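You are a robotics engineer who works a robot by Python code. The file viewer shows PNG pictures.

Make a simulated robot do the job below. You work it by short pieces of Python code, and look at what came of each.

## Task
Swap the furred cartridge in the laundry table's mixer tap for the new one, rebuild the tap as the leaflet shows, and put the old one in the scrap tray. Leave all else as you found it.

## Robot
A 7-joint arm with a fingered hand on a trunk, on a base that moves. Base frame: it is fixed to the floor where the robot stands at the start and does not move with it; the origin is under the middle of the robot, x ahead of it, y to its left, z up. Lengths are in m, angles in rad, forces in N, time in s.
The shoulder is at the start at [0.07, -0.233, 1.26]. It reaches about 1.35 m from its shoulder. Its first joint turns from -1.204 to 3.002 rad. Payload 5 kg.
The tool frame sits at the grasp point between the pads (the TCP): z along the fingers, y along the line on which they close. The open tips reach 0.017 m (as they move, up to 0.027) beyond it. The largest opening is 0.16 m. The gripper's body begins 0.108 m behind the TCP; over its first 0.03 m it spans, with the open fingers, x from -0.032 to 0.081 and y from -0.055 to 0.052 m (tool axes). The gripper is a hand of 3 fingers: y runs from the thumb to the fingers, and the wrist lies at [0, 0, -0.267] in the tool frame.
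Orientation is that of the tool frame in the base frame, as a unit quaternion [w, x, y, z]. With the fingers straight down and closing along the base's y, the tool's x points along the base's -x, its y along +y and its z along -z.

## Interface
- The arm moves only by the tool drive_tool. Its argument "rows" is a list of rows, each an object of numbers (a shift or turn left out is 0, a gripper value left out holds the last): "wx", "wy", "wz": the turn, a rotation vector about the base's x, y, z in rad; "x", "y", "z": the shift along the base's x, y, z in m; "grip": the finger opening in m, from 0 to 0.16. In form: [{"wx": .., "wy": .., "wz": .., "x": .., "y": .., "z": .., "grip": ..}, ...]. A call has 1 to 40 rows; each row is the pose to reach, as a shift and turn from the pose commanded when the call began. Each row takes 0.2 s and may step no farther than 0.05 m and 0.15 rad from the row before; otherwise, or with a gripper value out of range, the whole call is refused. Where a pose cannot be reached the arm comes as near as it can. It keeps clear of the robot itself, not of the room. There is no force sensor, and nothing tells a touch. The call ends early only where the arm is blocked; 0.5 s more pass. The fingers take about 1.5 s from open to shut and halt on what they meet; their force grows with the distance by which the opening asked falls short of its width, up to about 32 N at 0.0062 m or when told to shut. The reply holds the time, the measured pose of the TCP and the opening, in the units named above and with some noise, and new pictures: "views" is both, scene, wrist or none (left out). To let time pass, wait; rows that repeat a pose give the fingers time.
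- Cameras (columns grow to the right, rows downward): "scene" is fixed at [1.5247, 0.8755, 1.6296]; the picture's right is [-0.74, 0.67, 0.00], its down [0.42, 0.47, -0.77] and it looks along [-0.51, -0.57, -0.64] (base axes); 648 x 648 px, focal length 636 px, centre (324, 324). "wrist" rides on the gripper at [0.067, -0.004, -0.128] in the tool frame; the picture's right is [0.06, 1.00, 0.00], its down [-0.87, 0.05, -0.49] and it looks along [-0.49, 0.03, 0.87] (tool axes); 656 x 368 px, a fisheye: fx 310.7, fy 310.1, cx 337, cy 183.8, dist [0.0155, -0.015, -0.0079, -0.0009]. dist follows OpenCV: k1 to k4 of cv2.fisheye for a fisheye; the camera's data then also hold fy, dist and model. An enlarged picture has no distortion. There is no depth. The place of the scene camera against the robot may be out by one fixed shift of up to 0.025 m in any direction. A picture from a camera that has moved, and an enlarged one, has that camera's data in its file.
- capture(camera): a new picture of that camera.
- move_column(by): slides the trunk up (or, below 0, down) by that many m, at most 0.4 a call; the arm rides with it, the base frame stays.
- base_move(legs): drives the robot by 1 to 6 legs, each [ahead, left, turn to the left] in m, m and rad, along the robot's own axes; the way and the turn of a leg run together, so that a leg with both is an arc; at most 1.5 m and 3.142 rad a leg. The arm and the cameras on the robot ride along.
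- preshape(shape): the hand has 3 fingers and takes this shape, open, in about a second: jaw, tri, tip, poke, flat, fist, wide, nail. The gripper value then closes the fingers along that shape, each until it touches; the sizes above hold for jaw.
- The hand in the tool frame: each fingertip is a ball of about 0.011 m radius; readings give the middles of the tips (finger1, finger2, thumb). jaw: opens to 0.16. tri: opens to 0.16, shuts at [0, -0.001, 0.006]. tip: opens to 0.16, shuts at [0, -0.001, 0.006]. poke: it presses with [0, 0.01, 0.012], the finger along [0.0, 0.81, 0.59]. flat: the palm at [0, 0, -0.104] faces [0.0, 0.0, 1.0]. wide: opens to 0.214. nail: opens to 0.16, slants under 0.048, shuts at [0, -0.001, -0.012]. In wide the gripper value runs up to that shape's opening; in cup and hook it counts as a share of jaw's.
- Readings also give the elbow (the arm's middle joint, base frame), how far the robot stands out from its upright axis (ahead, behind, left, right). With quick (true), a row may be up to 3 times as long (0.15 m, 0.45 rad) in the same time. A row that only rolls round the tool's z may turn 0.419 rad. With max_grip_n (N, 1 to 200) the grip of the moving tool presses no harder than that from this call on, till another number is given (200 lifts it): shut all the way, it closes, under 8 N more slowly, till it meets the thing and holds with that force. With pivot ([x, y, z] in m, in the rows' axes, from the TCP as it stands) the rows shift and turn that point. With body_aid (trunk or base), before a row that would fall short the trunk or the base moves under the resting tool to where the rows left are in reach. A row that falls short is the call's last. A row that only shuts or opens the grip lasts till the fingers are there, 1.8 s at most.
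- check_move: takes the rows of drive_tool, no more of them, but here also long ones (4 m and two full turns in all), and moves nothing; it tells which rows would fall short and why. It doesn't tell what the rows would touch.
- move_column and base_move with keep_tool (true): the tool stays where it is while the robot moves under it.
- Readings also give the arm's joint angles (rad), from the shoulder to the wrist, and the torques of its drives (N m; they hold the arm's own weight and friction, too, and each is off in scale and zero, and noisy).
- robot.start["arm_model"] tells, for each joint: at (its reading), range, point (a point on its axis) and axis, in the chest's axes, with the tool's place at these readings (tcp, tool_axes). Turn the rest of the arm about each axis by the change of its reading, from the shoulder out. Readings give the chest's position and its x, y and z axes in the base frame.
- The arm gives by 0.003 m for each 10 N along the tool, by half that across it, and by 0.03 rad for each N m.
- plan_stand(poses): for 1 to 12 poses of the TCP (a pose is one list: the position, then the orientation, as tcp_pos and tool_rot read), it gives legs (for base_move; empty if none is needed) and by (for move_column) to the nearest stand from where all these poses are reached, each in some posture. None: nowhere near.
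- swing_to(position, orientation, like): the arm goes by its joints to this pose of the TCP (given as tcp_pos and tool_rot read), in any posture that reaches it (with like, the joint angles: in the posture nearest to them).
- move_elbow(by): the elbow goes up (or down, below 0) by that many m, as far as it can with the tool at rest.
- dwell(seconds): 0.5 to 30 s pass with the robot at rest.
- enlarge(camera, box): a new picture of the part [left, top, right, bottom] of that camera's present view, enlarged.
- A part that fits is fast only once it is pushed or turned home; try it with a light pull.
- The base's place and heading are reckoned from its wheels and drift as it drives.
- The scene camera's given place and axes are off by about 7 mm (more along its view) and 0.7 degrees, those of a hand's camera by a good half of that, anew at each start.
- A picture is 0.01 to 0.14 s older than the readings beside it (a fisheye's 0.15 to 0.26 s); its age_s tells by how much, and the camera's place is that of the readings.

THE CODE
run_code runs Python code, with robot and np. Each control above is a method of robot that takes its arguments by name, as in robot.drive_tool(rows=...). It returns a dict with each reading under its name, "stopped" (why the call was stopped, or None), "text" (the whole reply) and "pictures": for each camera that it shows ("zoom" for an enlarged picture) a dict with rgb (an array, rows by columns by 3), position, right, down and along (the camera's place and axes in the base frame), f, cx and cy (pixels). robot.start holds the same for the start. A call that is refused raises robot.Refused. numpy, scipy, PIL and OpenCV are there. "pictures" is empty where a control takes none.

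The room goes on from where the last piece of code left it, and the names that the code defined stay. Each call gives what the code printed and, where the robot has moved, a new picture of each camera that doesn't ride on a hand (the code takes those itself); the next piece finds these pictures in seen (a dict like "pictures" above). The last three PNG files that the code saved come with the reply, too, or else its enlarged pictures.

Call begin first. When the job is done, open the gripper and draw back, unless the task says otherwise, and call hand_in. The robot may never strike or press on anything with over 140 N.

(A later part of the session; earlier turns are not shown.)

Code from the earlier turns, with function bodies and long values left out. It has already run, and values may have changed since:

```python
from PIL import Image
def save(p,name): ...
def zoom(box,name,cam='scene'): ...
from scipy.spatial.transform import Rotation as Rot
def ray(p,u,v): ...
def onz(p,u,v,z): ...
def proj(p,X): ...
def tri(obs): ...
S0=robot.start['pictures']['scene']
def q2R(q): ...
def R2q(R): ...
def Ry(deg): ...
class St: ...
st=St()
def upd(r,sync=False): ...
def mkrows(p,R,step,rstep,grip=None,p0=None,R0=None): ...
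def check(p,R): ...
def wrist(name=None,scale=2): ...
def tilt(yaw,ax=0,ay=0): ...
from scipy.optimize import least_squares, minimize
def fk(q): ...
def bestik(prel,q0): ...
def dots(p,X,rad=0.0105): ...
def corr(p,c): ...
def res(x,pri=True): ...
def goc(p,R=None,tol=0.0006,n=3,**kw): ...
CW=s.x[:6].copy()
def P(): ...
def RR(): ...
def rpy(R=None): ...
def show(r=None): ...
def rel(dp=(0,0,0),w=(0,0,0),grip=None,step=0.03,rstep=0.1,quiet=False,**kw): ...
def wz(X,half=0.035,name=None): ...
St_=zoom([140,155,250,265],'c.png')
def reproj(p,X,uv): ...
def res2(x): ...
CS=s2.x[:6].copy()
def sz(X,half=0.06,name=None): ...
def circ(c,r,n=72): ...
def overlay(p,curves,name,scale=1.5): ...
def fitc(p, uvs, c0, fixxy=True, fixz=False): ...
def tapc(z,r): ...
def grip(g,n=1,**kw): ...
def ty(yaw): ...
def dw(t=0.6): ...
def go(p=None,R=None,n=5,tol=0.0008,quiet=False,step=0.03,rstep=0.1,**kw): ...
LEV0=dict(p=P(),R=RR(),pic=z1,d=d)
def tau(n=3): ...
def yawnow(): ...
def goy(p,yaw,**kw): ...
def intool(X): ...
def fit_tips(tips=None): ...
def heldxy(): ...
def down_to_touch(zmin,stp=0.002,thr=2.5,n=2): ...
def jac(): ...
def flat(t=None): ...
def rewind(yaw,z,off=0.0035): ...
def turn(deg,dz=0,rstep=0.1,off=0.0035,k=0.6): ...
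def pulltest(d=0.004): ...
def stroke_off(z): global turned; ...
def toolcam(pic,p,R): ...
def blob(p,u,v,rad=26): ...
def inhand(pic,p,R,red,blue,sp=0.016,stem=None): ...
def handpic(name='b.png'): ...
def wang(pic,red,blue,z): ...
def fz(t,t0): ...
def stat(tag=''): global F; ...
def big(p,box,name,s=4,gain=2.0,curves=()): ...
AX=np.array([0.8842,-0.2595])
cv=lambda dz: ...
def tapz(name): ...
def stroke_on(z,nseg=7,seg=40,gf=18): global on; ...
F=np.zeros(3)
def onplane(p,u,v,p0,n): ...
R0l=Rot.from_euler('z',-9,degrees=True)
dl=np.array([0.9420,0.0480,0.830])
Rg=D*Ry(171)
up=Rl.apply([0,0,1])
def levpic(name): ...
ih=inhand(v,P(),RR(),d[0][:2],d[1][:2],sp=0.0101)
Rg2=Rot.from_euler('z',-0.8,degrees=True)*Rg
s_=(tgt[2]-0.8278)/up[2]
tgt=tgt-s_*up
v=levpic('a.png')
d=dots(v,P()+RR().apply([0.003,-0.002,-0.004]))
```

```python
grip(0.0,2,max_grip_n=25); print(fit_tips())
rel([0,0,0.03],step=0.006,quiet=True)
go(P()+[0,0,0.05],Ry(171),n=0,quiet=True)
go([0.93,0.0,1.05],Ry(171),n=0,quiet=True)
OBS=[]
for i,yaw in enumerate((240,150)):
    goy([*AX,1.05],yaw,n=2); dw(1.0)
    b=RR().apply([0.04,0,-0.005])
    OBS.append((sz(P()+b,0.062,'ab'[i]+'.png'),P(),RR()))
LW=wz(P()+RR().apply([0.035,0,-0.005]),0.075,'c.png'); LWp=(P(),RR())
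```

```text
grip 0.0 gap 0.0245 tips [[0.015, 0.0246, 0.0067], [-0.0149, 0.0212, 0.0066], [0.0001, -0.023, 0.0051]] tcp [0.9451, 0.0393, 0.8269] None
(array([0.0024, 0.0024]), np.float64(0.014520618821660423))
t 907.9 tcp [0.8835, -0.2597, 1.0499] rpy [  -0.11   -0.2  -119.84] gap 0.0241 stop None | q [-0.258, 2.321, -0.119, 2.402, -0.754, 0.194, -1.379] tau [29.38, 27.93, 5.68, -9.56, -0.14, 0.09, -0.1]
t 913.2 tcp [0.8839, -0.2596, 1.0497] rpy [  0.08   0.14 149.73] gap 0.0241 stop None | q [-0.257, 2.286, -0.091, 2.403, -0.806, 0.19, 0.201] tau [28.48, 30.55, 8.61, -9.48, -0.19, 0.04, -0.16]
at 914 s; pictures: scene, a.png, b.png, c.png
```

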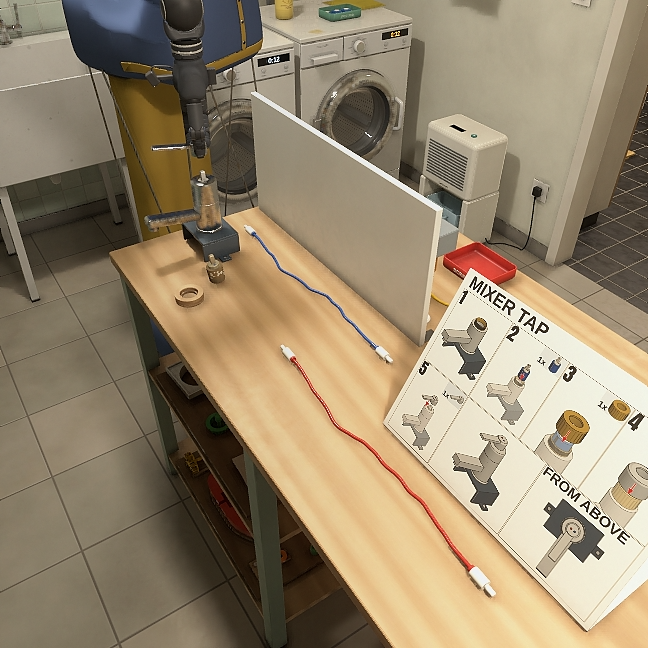

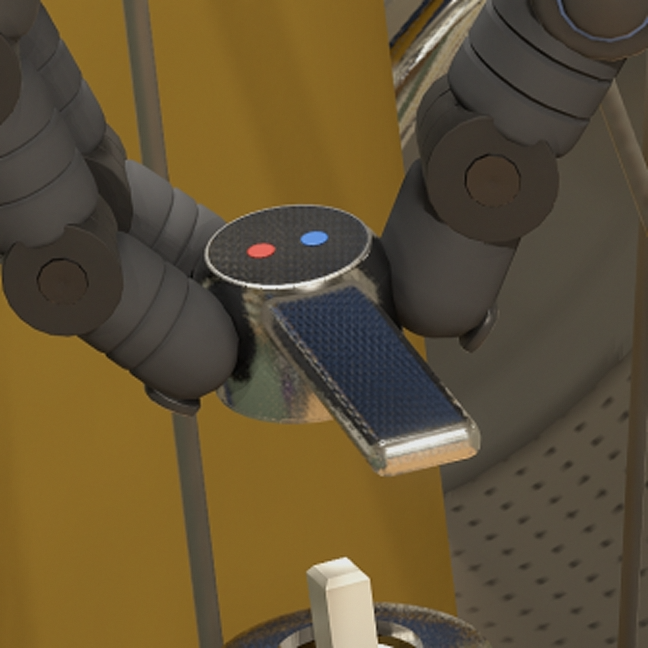

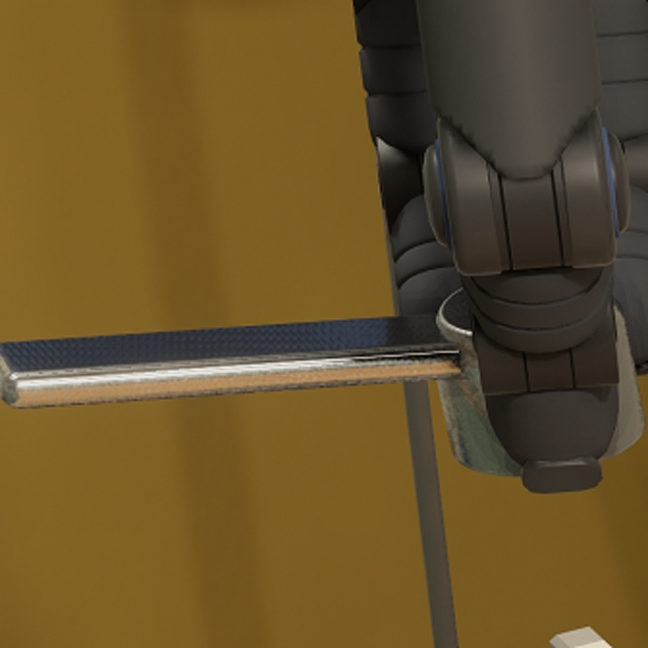

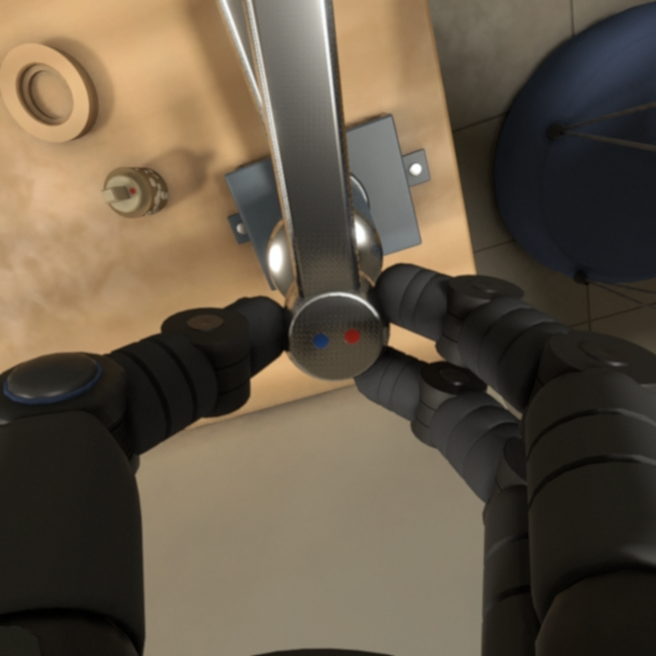

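```python
v2=levpic('z.png'); d2=dots(v2,P()+RR().apply([0.003,0.002,-0.003])); print(d2)
qA=toolcam(*OBS[0]); qB=toolcam(*OBS[1]); qW=toolcam(LW,*LWp); qW2=toolcam(v2,P(),RR())
O0=np.array([0.8842,-0.2596,0.9735]); aS=corr(St_,CS)
def mm(p,X,uv,sh=(0,0)): return ((proj(p,X)[0]-np.array(uv))/p['f']*np.linalg.norm(X-p['position'])*1e3+np.array(sh))
def curve(p,C,uv,sh=(0,0)):
    s_=np.linalg.norm(C.mean(0)-p['position'])/p['f']*1e3; U=(proj(p,C)-np.array(uv))*s_+np.array(sh)
    a,b=U[:-1],U[1:]; t=np.clip(-(a*(b-a)).sum(1)/((b-a)**2).sum(1),0,1); D_=a+t[:,None]*(b-a); k=np.argmin((D_**2).sum(1)); tt=(b-a)[k]; tt/=np.linalg.norm(tt)
    return D_[k,0]*tt[1]-D_[k,1]*tt[0]
Rnom=Rot.from_matrix(np.diag([1,-1,-1]))
def model(m):
    return dict(red=np.array([m[0],-0.005,0.0262]),blue=np.array([m[0],0.005,0.0262]),tl=np.array([m[1],-m[3],m[2]]),tr=np.array([m[1],m[3],m[2]]),
                bot=circ([0,0,m[5]],m[4],90),cl=np.linspace([0.016,0,m[6]],[m[1],0,m[2]],10))
def resL(x,detail=False):
    M=model(x[6:13]); R=Rot.from_rotvec(x[3:6])*Rnom; T=lambda X:R.apply(X)+x[:3]; T0_=lambda X:R0l.apply(X)+O0
    sA,sB,sS,sL=x[13:15],x[15:17],x[17:19],x[19:21]; o=[]
    for k,uv in(('red',(261,250)),('blue',(314,239)),('tl',(381,440)),('tr',(467,423))): o+=list(mm(qA,T(M[k]),uv,sA)/0.2)
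    o+=[curve(qA,T(M['bot']),uv,sA)/0.2 for uv in((222,398),(250,415),(290,422),(325,417))]
    o+=list(mm(qB,T(M['tr']),(18,375),sB)/0.3)
    o+=[curve(qB,T(M['bot']),uv,sB)/0.2 for uv in((455,455),(480,471),(520,477),(610,463),(638,448))]
    o+=list(mm(qW2,T(M['red']),d2[0][:2])/0.1)+list(mm(qW2,T(M['blue']),d2[1][:2])/0.1)
    o+=[curve(qW,T(M['cl']),uv)/0.2 for uv in((295,0),(329.5,285))]
    for k,uv in(('red',(354,64)),('blue',(366,75)),('tl',(110,112)),('tr',(129,127))): o+=list(mm(aS,T0_(M[k]),uv,sS)/0.3)
    o+=[curve(aS,T0_(M['bot']),uv,sS)/0.3 for uv in((326,141),(345,153),(370,156),(400,149),(418,135))]
    o+=list(mm(LEV0['pic'],T0_(M['red']),LEV0['d'][0][:2],sL)/0.1)+list(mm(LEV0['pic'],T0_(M['blue']),LEV0['d'][1][:2],sL)/0.1)
    o+=[curve(LEV0['pic'],T0_(M['cl']),uv,sL)/0.2 for uv in((351,0),(343,245))]
    if detail: return np.array(o)
    return np.r_[o,x[13:21]/1.0,(x[6:13]-m0)/np.array([0.001,0.002,0.002,0.001,0.001,0.001,0.002])]
m0=np.array([0.0015,0.0943,0.031,0.0075,0.017,0,0.023])
sL_=least_squares(resL,np.r_[0.002,0.002,0.023,0,0,0,m0,np.zeros(8)],x_scale=np.r_[[1e-3]*3,[1e-2]*3,[1e-3]*7,[1]*8]); x=sL_.x
print('pos',x[:3],'rotvec deg',np.degrees(x[3:6]),'model',x[6:13],'shifts',x[13:]); print(resL(x,True).round(1))
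sd=np.sqrt(np.diag(np.linalg.inv(sL_.jac.T@sL_.jac))); print(sd[:3],np.degrees(sd[3:6]))
```

```text
[(400.7, 322.5, 616), (341.2, 331.2, 602)]
pos [0.0014 0.0032 0.0221] rotvec deg [  3.2033  -0.0126 -10.2321] model [0.0013 0.0932 0.0308 0.0077 0.017  0.0001 0.0237] shifts [ 1.5584 -0.4246 -0.8887  0.9747  0.0749 -0.204   0.0027 -0.0784]
[ 0.1  0.1  1.1 -0.3 -0.8  3.  -0.1  1.  -0.9  0.7  2.8  0.9 -0.4 -5.2
  0.1 -0.1 -1.2 -2.6  0.7 -0.   0.6  1.4 -0.9  2.7 -0.2  0.2 -0.   0.3
 -0.3  1.9 -1.7 -0.2  1.2 -1.1 -0.5  0.3 -0.6  1.4  0.2 -0.1  1.7  0.2
 -0.1  4. ]
[0.0004 0.0003 0.0004] [0.5514 0.182  0.0855]
at 914 s; pictures: z.png
```

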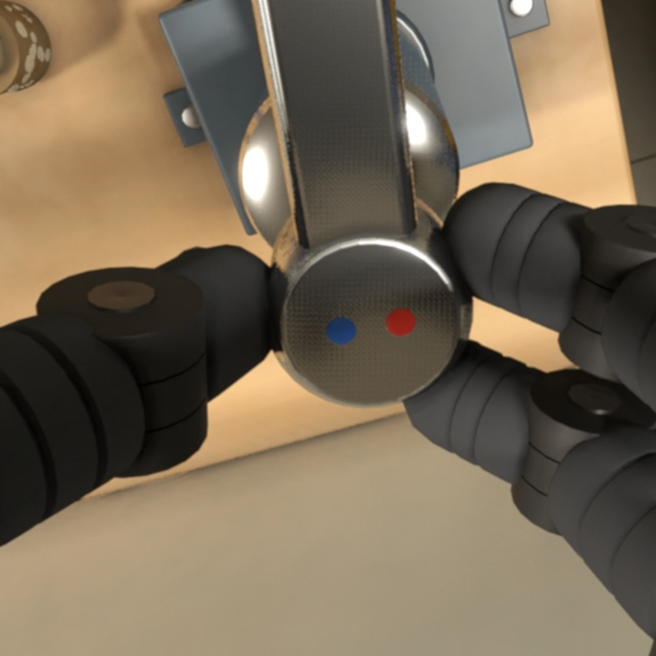

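```python
RLT=Rot.from_rotvec(x[3:6])*Rnom; PLT=x[:3].copy(); ML=model(x[6:13])
def tool_for(pl,yaw): 
    Rw=Rot.from_euler('z',yaw,degrees=True); Rt=Rw*RLT.inv(); return np.array(pl)-Rt.apply(PLT),Rt
def levnow(): return P()+RR().apply(PLT),RR()*RLT
SX=np.array([0.8841,-0.2595])
pt,Rt=tool_for([*SX,1.02],-9.8); go(pt,Rt,n=1)
pt,Rt=tool_for([*SX,0.9925],-9.8); go(pt,Rt,n=6,step=0.01); dw()
def levcheck():
    pl,Rw=levnow(); print('lever',pl,Rw.as_euler('xyz',degrees=True).round(1)); T=lambda X:Rw.apply(X)+pl
    v=wz([*AX,0.995],0.045,'z.png'); s_=sz([*AX,0.995],0.045,'z.png')
    cur=[circ([*AX,0.9665],0.0283),T(ML['bot']),T(ML['red'])[None],T(ML['blue'])[None],np.array([[*SX,0.988]]),T(ML['cl'])]
    overlay(v,cur,'a.png'); overlay(s_,cur,'b.png'); return v,s_
v,s_=levcheck()
```

```text
t 915.8 tcp [0.8847, -0.2544, 1.0426] rpy [  2.98   0.29 159.95] gap 0.0241 stop None | q [-0.295, 2.285, -0.082, 2.36, -0.799, 0.241, -0.002] tau [30.76, 29.9, 7.78, -9.1, -0.22, 0.02, -0.05]
t 919.8 tcp [0.8827, -0.2552, 1.0134] rpy [  3.12   0.78 160.1 ] gap 0.0241 stop None | q [-0.368, 2.267, -0.063, 2.353, -0.789, 0.188, 0.002] tau [32.45, 26.62, 7.4, -7.74, -0.43, 0.24, -0.3]
lever [ 0.8835 -0.2593  0.9927] [-0.  -0.5 -9.8]
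at 920 s; pictures: scene, z.png, a.png, b.png
```

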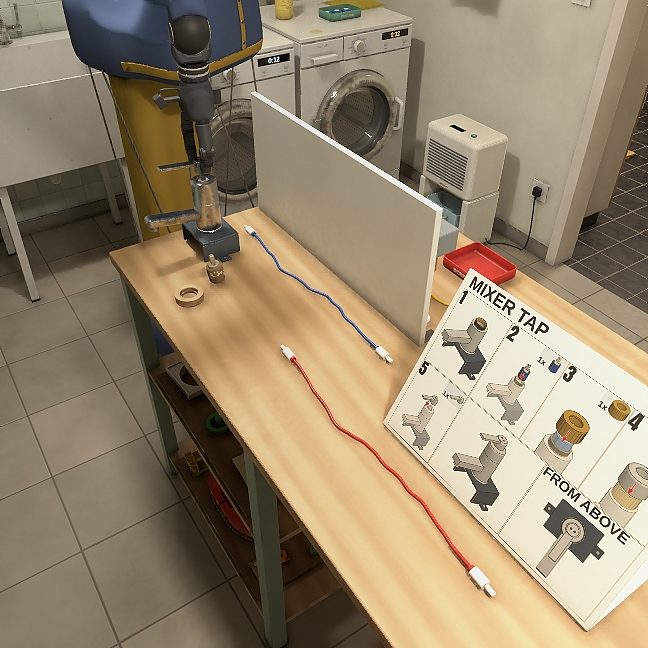

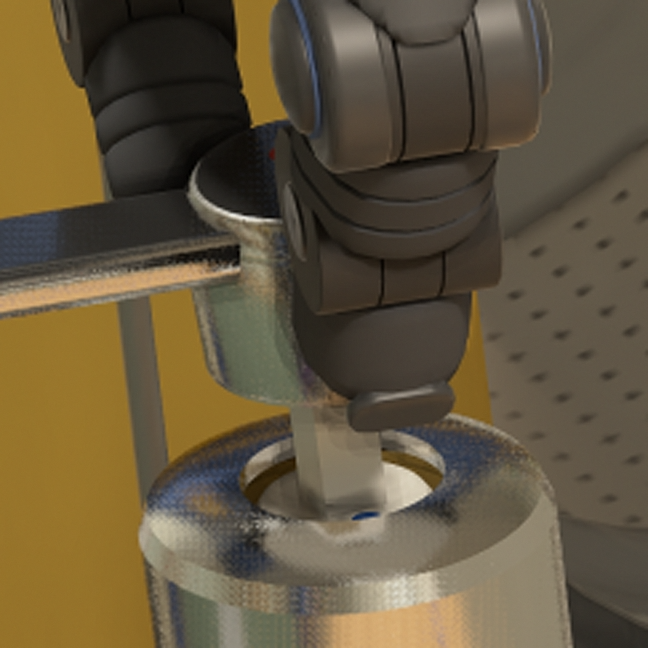

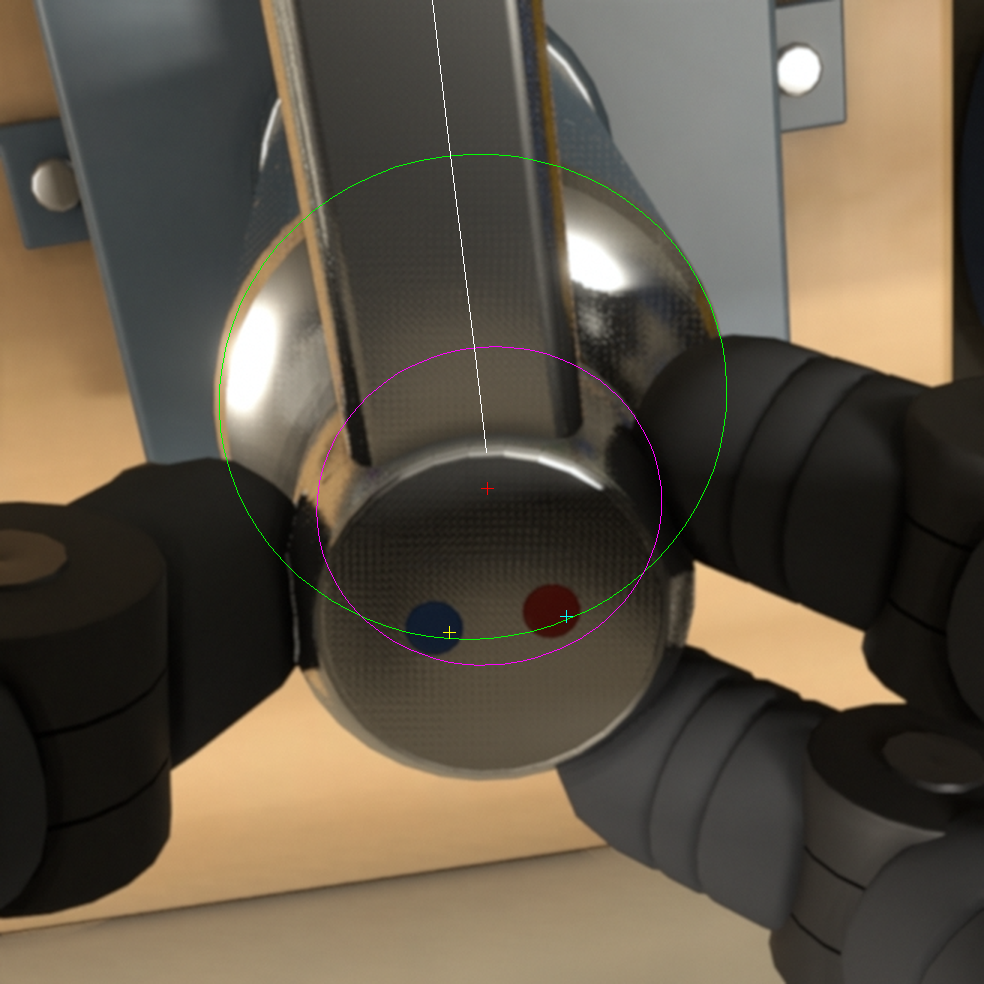

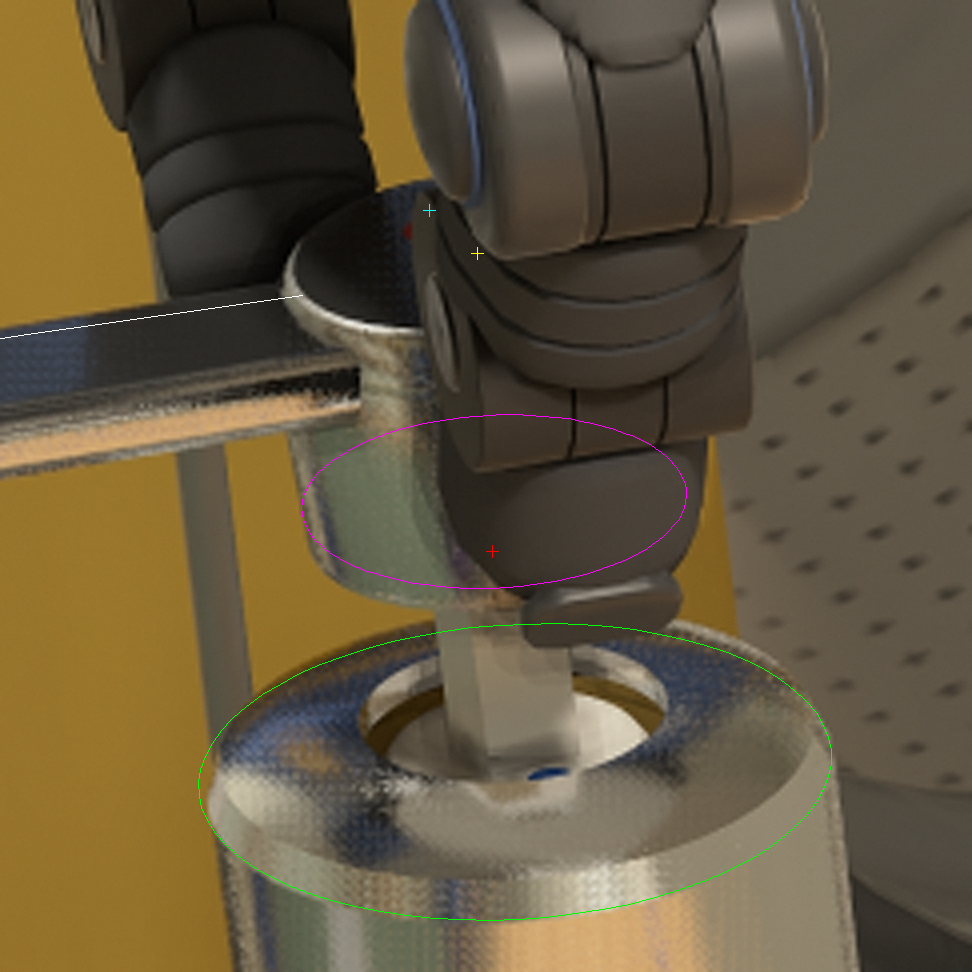

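```python
xy=P()[:2]+np.array([0.0,-0.0009])
rel([0,-0.0009,0],quiet=True)
t0=tau(4); TB=t0[4:6].copy(); F=np.zeros(3)
for i in range(7):
    e=(xy-P()[:2])*0.3-0.4*F[:2]/6700*(np.linalg.norm(F[:2])>2)
    rel([e[0],e[1],-0.0015],quiet=True); stat()
    if F[2]<-4 or np.linalg.norm(F[:2])>5: break
v,s_=levcheck()
```

```text
[ 0.8841 -0.2544  1.0125] yaw 160.0 [0.  0.5 1. ] t7 -0.22
 [ 0.8836 -0.2546  1.0117] yaw 160.0 [ 0.2  0.2 -0.7] t7 -0.17
 [ 0.8837 -0.2549  1.0091] yaw 160.0 [ 0.1  0.6 -0.1] t7 -0.17
 [ 0.8833 -0.2546  1.0082] yaw 160.0 [-0.9  0.7  0.5] t7 -0.28
 [ 0.8839 -0.2564  1.0066] yaw 160.0 [-2.8  1.5  0. ] t7 -0.19
 [ 0.8829 -0.2563  1.0055] yaw 159.9 [-0.2  3.2 -1.5] t7 -0.21
 [ 0.883  -0.255   1.0039] yaw 159.9 [ 0.1  3.3 -0.4] t7 -0.22
lever [ 0.8831 -0.2597  0.982 ] [-0.  -0.5 -9.9]
at 934 s; pictures: scene, z.png, a.png, b.png
```

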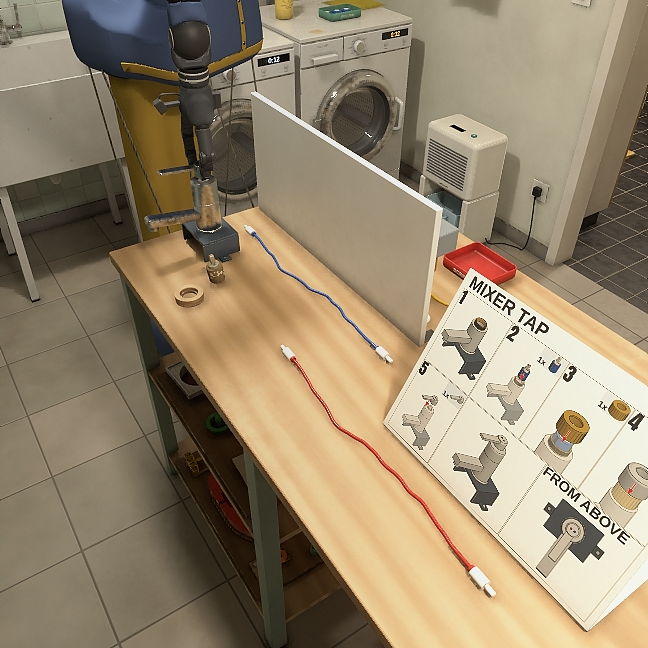

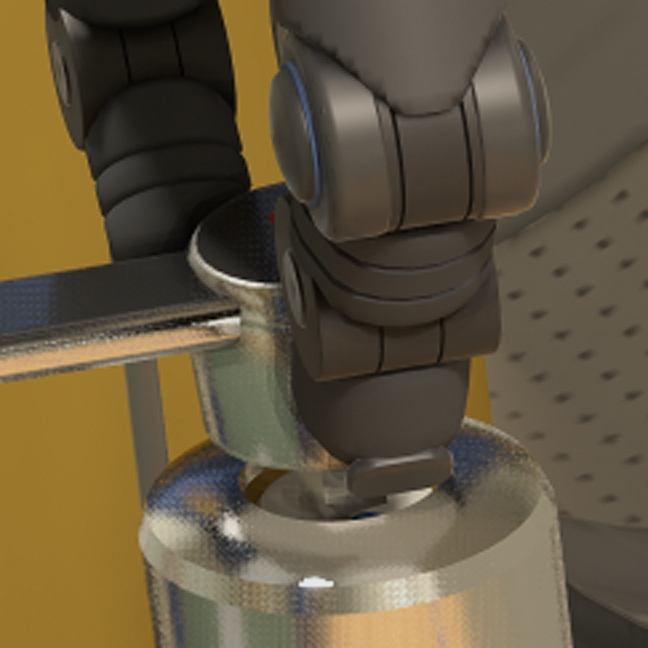

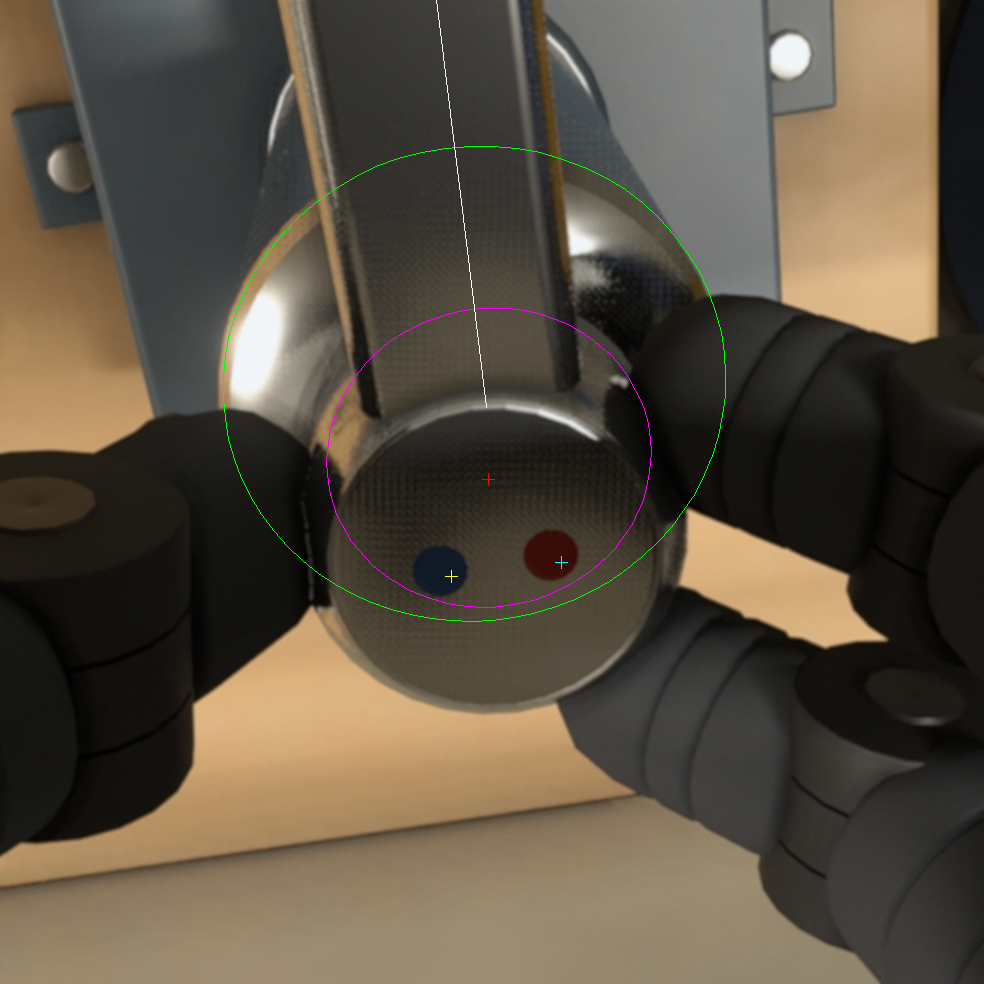

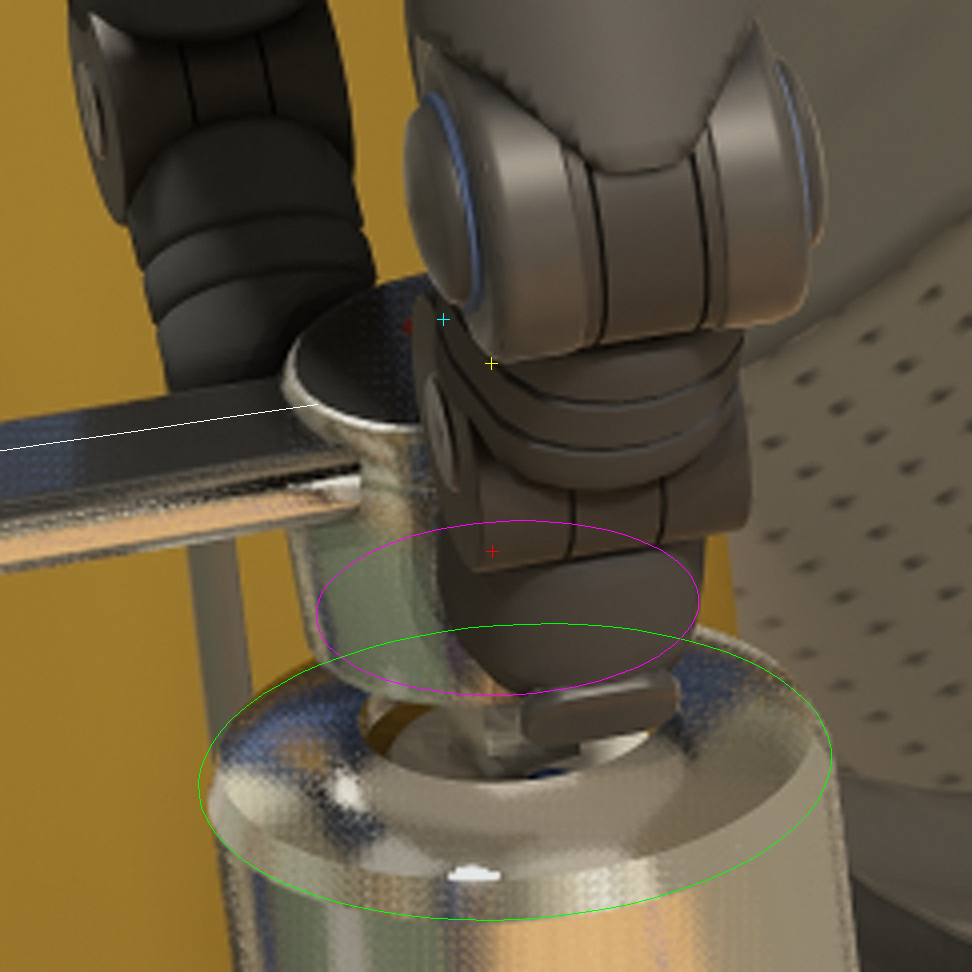

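```python
for i in range(10):
    e=-0.5*F[:2]/6700*(np.linalg.norm(F[:2])>1.5)
    rel([e[0],e[1],-0.0015],quiet=True); stat()
    if F[2]<-8 or np.linalg.norm(F[:2])>7: break
v,s_=levcheck()
```

```text
[ 0.8839 -0.2567  1.0031] yaw 159.9 [ 0.6  3.3 -1.5] t7 -0.24
 [ 0.8842 -0.2571  1.0007] yaw 160.0 [-0.1  2.8 -1.5] t7 -0.23
 [ 0.8824 -0.2564  0.9987] yaw 160.1 [-1.7  0.7 -0.7] t7 -0.13
 [ 0.883  -0.2568  0.9975] yaw 160.1 [-2.6  0.7 -0.4] t7 -0.21
 [ 0.8835 -0.2571  0.9959] yaw 160.0 [-0.4  1.9 -0.2] t7 -0.32
 [ 0.8828 -0.2559  0.9961] yaw 160.0 [ 0.2  2.2 -1.7] t7 -0.21
 [ 0.8827 -0.2566  0.9956] yaw 160.0 [-2.1  1.  -5.3] t7 -0.18
 [ 0.8829 -0.2563  0.9954] yaw 160.0 [-0.9  3.1 -9.5] t7 -0.32
lever [ 0.883  -0.261   0.9735] [-0.  -0.6 -9.8]
at 946 s; pictures: scene, z.png, a.png, b.png
```

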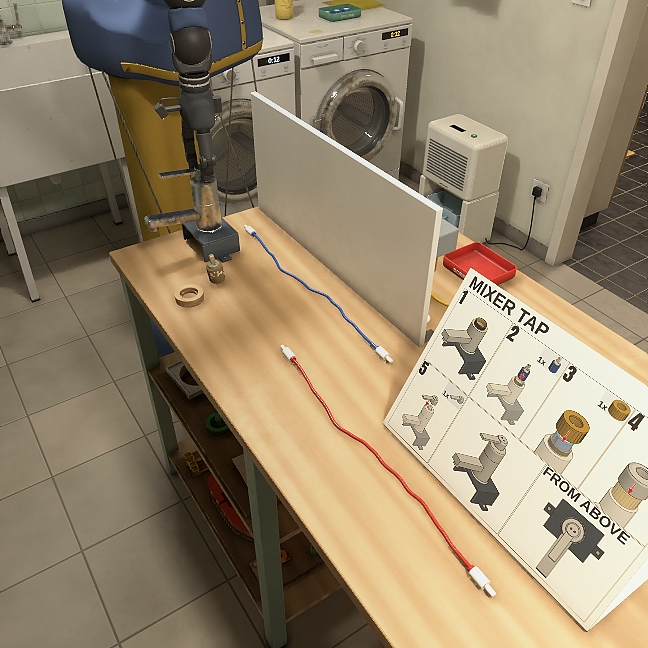

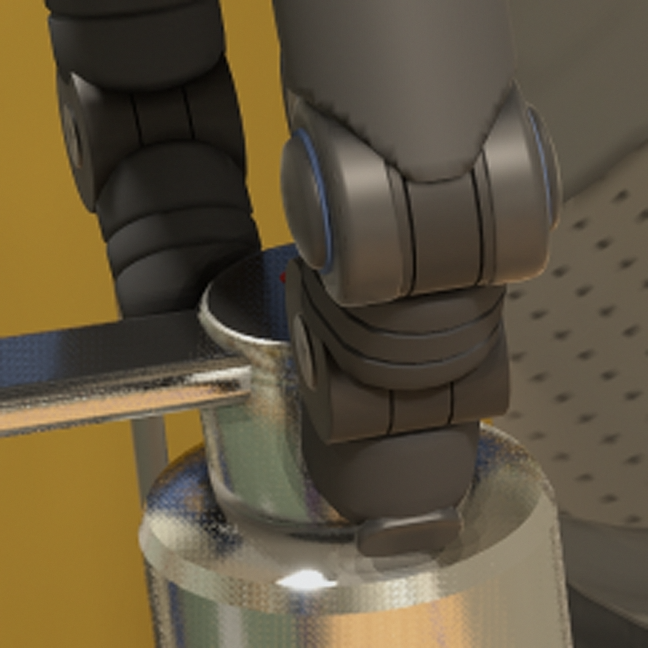

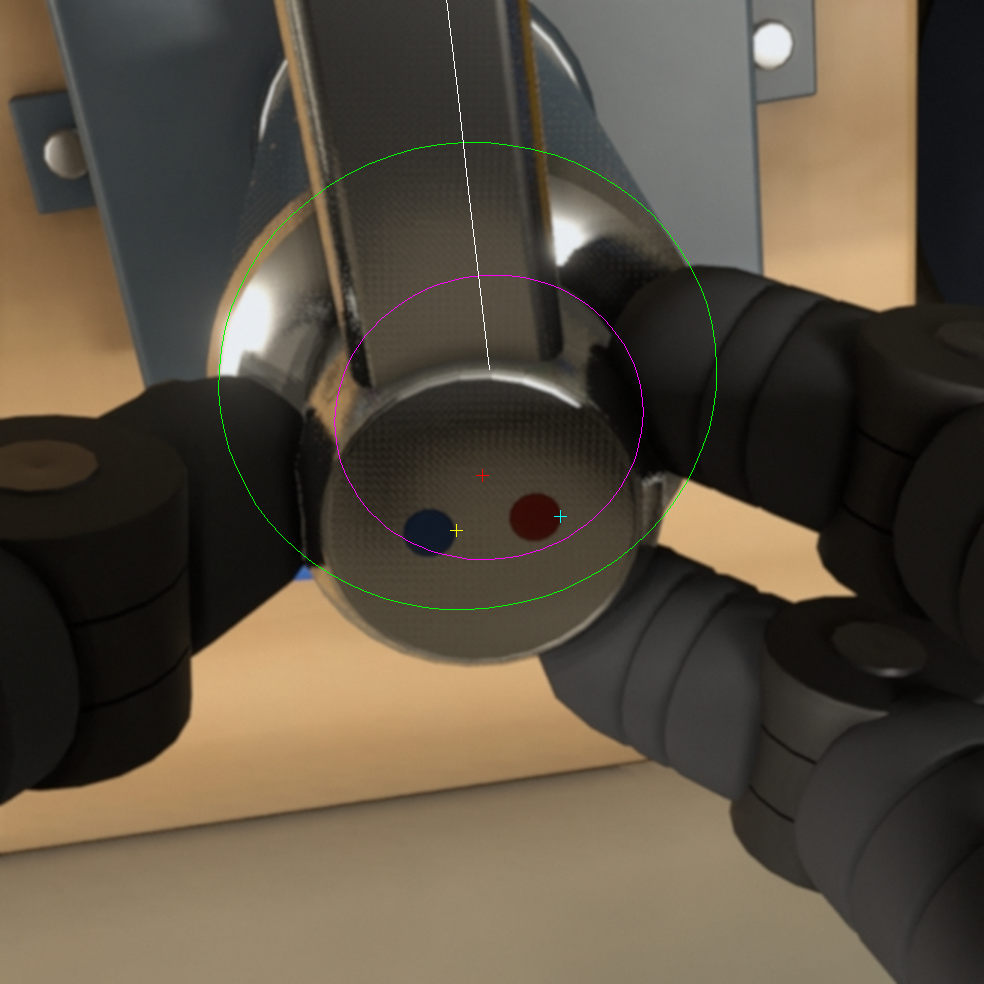

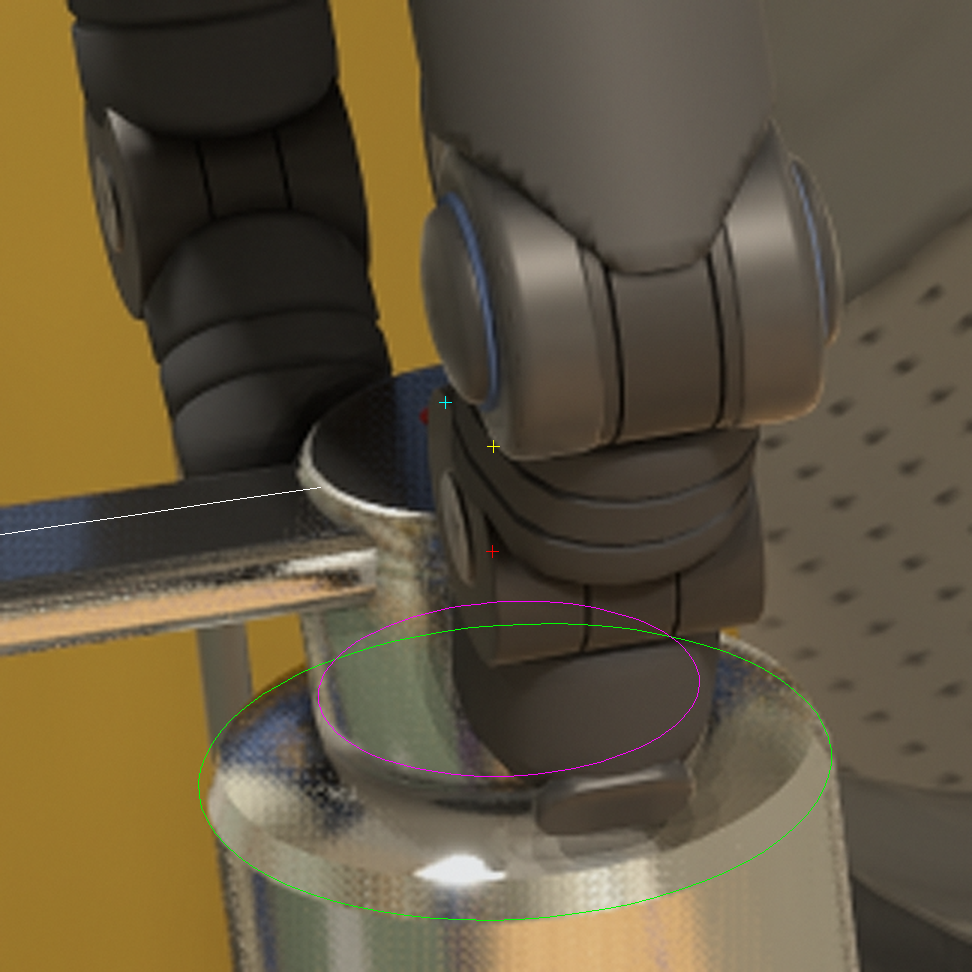

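```python
for i in range(3):
    rel([0,-0.0002,-0.001],quiet=True); stat()
    if F[2]<-15: break
for i in range(7):
    rel([0,0,0.001],quiet=True); stat()
    if F[2]>-3: break
grip(0.036,2); grip(0.06,1); rel([0,0,0.06],step=0.012)
goy([*AX,1.10],171,n=1); dw(1)
z=zoom([140,155,250,265],'a.png')
Image.fromarray(((z['rgb'].astype(int)+St_['rgb'])//2).astype(np.uint8)).save('b.png')
print(blob(z,354,64,10),blob(St_,354,64,10),blob(z,366,75,10),blob(St_,366,75,10))
v=wz([0.93,-0.267,0.99],0.08,'c.png')
```

```text
[ 0.8829 -0.2565  0.9952] yaw 160.0 [  0.    0.7 -12.5] t7 -0.12
 [ 0.8842 -0.2556  0.9941] yaw 160.0 [  0.1   0.7 -15.1] t7 -0.29
 [ 0.8842 -0.2556  0.9942] yaw 160.0 [ -0.   -0.3 -12.7] t7 -0.24
 [ 0.8842 -0.2557  0.9944] yaw 160.0 [ 0.4 -0.4 -9.3] t7 -0.23
 [ 0.8844 -0.2555  0.9945] yaw 159.9 [ 2.6  1.1 -5.1] t7 -0.23
 [ 0.8841 -0.2559  0.995 ] yaw 160.1 [ 2.4 -2.  -1.8] t7 -0.22
grip 0.036 gap 0.0351 tips [[0.0153, 0.0294, 0.0055], [-0.0156, 0.0275, 0.0059], [-0.0003, -0.0301, 0.005]] tcp [0.884, -0.2573, 0.9938] None
grip 0.06 gap 0.0581 tips [[0.0148, 0.0399, 0.0064], [-0.0151, 0.0398, 0.0064], [0.0005, -0.0407, 0.0052]] tcp [0.8839, -0.2572, 0.9938] None
t 957.4 tcp [0.8836, -0.2555, 1.0532] rpy [  3.12   0.79 159.85] gap 0.0587 stop None | q [-0.276, 2.3, -0.079, 2.365, -0.808, 0.267, 0.005] tau [30.1, 28.56, 8.79, -9.76, -0.38, 0.4, -0.2]
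t 959.1 tcp [0.8832, -0.2585, 1.0989] rpy [ -0.11  -0.12 171.17] gap 0.0587 stop None | q [-0.147, 2.332, -0.106, 2.403, -0.817, 0.295, -0.178] tau [25.19, 29.16, 7.71, -10.37, 0.04, 0.24, -0.31]
(np.float64(354.9086956521739), np.float64(64.57826086956521), 115) (np.float64(355.0130434782609), np.float64(64.73478260869565), 115) (np.float64(365.5689655172414), np.float64(75.17241379310344), 116) (np.float64(366.7416666666667), np.float64(74.925), 120)
at 960 s; pictures: scene, a.png, b.png, c.png
```

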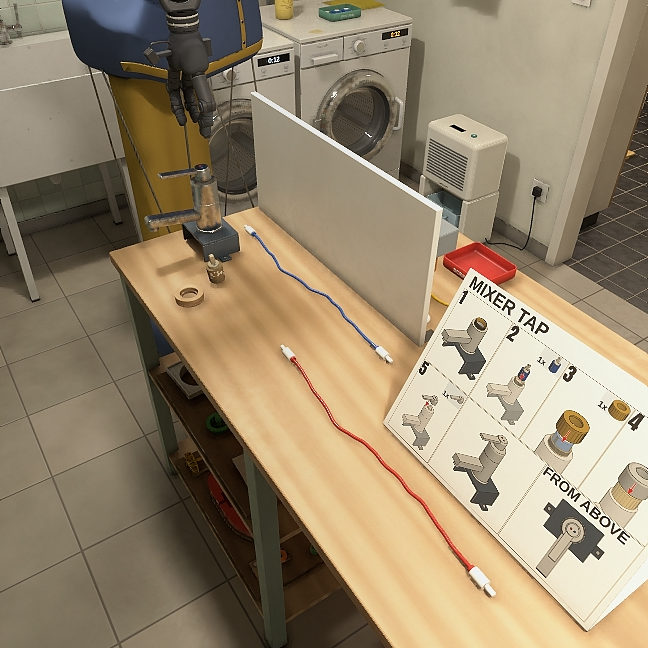

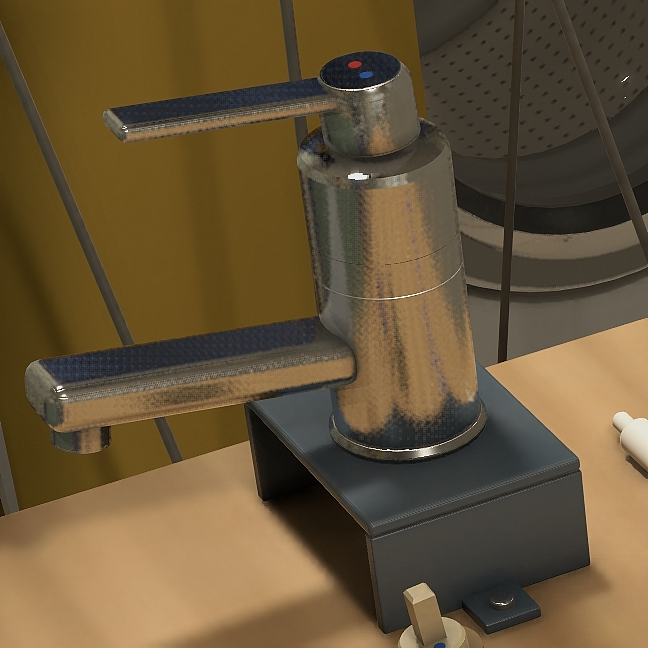

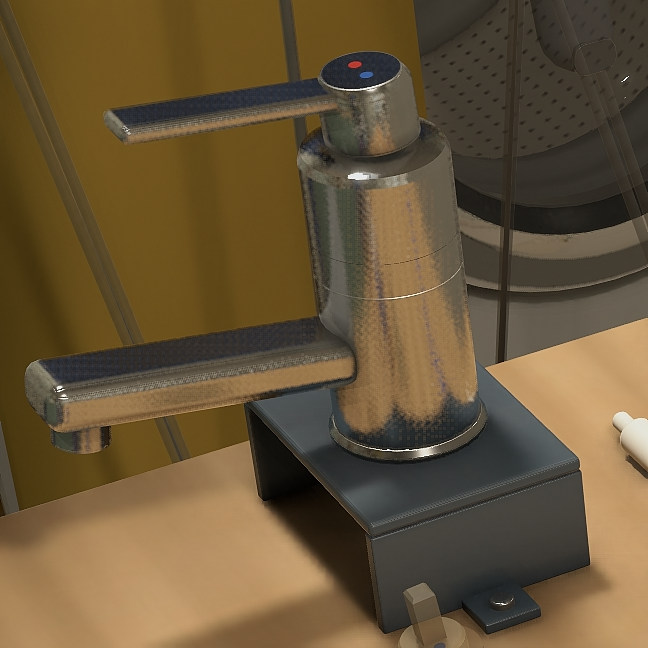

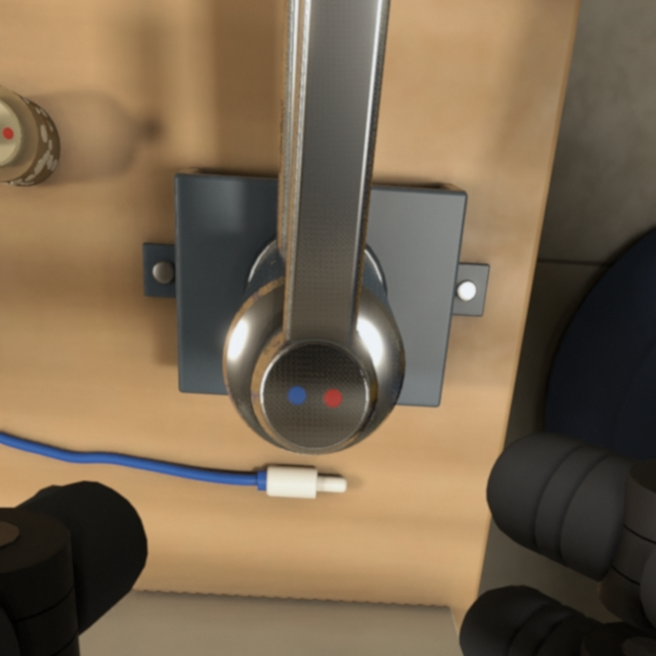

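```python
goy([0.96,-0.135,1.08],171,n=0,quiet=True)
goy([0.96,-0.135,0.905],171,n=2)
v=wz([0.961,-0.133,0.843],0.04,'a.png'); d=dots(v,np.array([0.961,-0.133,0.843]),0.012); print(d)
print(wang(v,d[0][:2],d[1][:2],0.8425))
```

```text
t 965.2 tcp [0.9599, -0.1349, 0.9065] rpy [  0.1    0.24 170.82] gap 0.0587 stop None | q [-0.646, 2.213, -0.04, 2.037, -0.675, 0.14, -0.394] tau [42.0, 28.02, 6.68, -7.83, -0.32, 0.02, -0.2]
[(423.7, 372.8, 856), (295.8, 360.7, 1053)]
(np.float64(-11.56903216598748), array([ 0.9576, -0.1362,  0.8425]), np.float64(0.01635062866340079))
at 965 s; pictures: scene, a.png
```

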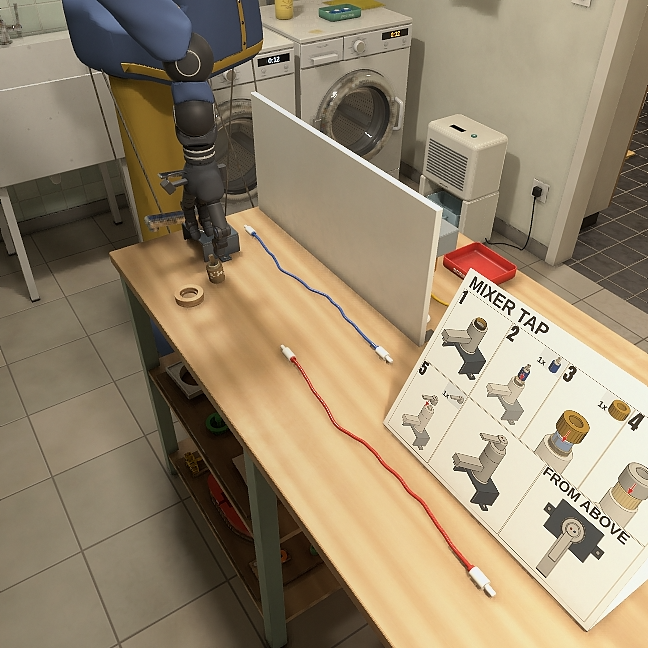

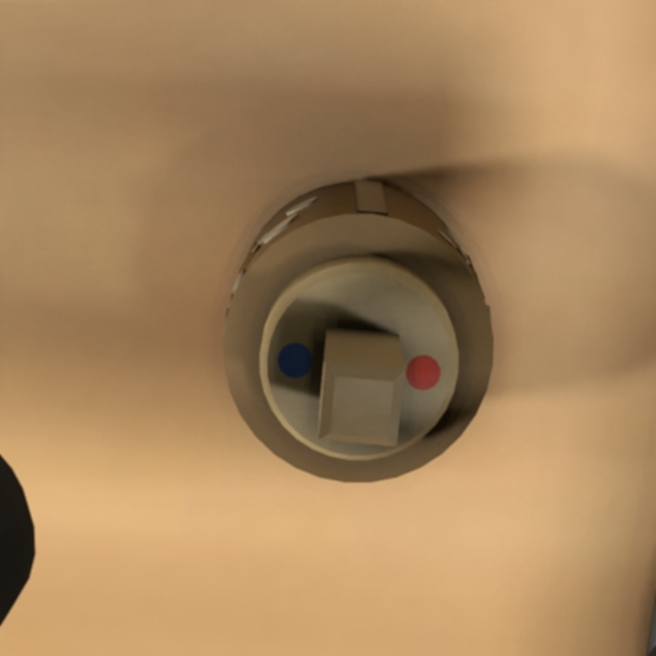

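```python
xy=np.array([0.9550,-0.1357])+0.003*ty(169)
goy([*xy,0.87],169,n=2,step=0.015,quiet=True)
goy([*xy,0.833],169,n=4,step=0.01)
grip(0.0,2,max_grip_n=6); grip(0.0,2,max_grip_n=22); print(fit_tips())
rel([0,0,0.04],step=0.008,quiet=True); handpic('a.png')
goy([1.0,-0.14,1.08],169,n=0)
r=upd(robot.move_column(by=0.15),True); show(); print(r['chest position'])
for k,(u,v_) in {'doorframe':(556,264),'dehum':(490,240),'door2':(600,300),'door3':(648,330)}.items(): print(k,onz(S0,u,v_,0))
print('tray',[onz(S0,u,v_,0.828) for u,v_ in((444,255),(477,242),(517,267),(490,283))])
for relp in ([0.44,-0.42],[0.5,-0.45]):
    for z in (-0.27,-0.45,-0.6):
        q,e=bestik(np.array(relp+[z]),np.array(st.last['joint angles'])); print(relp,z,np.round(q,2),round(e,4))
w=corr(wrist('b.png'),CW)
```

```text
t 971.1 tcp [0.9535, -0.1386, 0.8341] rpy [ -0.24   0.09 169.09] gap 0.0587 stop None | q [-0.826, 2.196, 0.024, 1.998, -0.604, 0.052, -0.363] tau [43.3, 23.88, 6.89, -7.52, -0.33, 0.08, -0.46]
grip 0.0 gap 0.0236 tips [[0.0147, 0.0271, 0.0069], [-0.0146, 0.024, 0.0055], [0.0004, -0.0221, 0.0057]] tcp [0.954, -0.1383, 0.8344] None
grip 0.0 gap 0.0234 tips [[0.0147, 0.0264, 0.0071], [-0.015, 0.0232, 0.0061], [0.0, -0.0206, 0.0044]] tcp [0.954, -0.1385, 0.8341] None
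(array([0.002 , 0.0046]), np.float64(0.014245586892730422))
t 977.1 tcp [1.0, -0.1385, 1.0798] rpy [ -0.23  -0.02 169.09] gap 0.0231 stop None | q [-0.243, 2.286, -0.201, 2.061, -0.812, 0.384, -0.445] tau [33.37, 34.91, 8.84, -11.84, -0.15, 0.14, -0.08]
t 979.5 tcp [1.0003, -0.1375, 1.2277] rpy [ -0.13   0.1  168.98] gap 0.0231 stop None | q [-0.244, 2.292, -0.204, 2.063, -0.803, 0.384, -0.442] tau [33.22, 34.3, 8.97, -12.17, -0.25, 0.09, -0.13]
[0.5543, -0.83, 1.4998]
doorframe [-0.8629 -0.2091  0.    ]
dehum [-0.8063 -0.5336  0.    ]
door2 [-0.7651  0.0646  0.    ]
door3 [-0.7272  0.2944  0.    ]
tray [array([0.5083, 0.1514, 0.828 ]), array([0.408 , 0.1674, 0.828 ]), array([0.4251, 0.2908, 0.828 ]), array([0.5191, 0.2877, 0.828 ])]
[0.44, -0.42] -0.27 [-0.25  2.15  0.12  2.49 -1.02  0.22  0.08] 0.0001
[0.44, -0.42] -0.45 [-0.76  2.11  0.18  2.4  -0.84 -0.16 -0.02] 0.0001
[0.44, -0.42] -0.6 [-1.15  2.26  0.18  2.24 -0.52 -0.32 -0.12] 0.0002
[0.5, -0.45] -0.27 [-0.33  2.15  0.16  2.34 -1.03  0.25  0.03] 0.0001
[0.5, -0.45] -0.45 [-0.77  2.13  0.21  2.27 -0.83 -0.06 -0.04] 0.0
[0.5, -0.45] -0.6 [-1.13  2.26  0.2   2.12 -0.53 -0.19 -0.12] 0.0001
at 979 s; pictures: scene, a.png, b.png
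```

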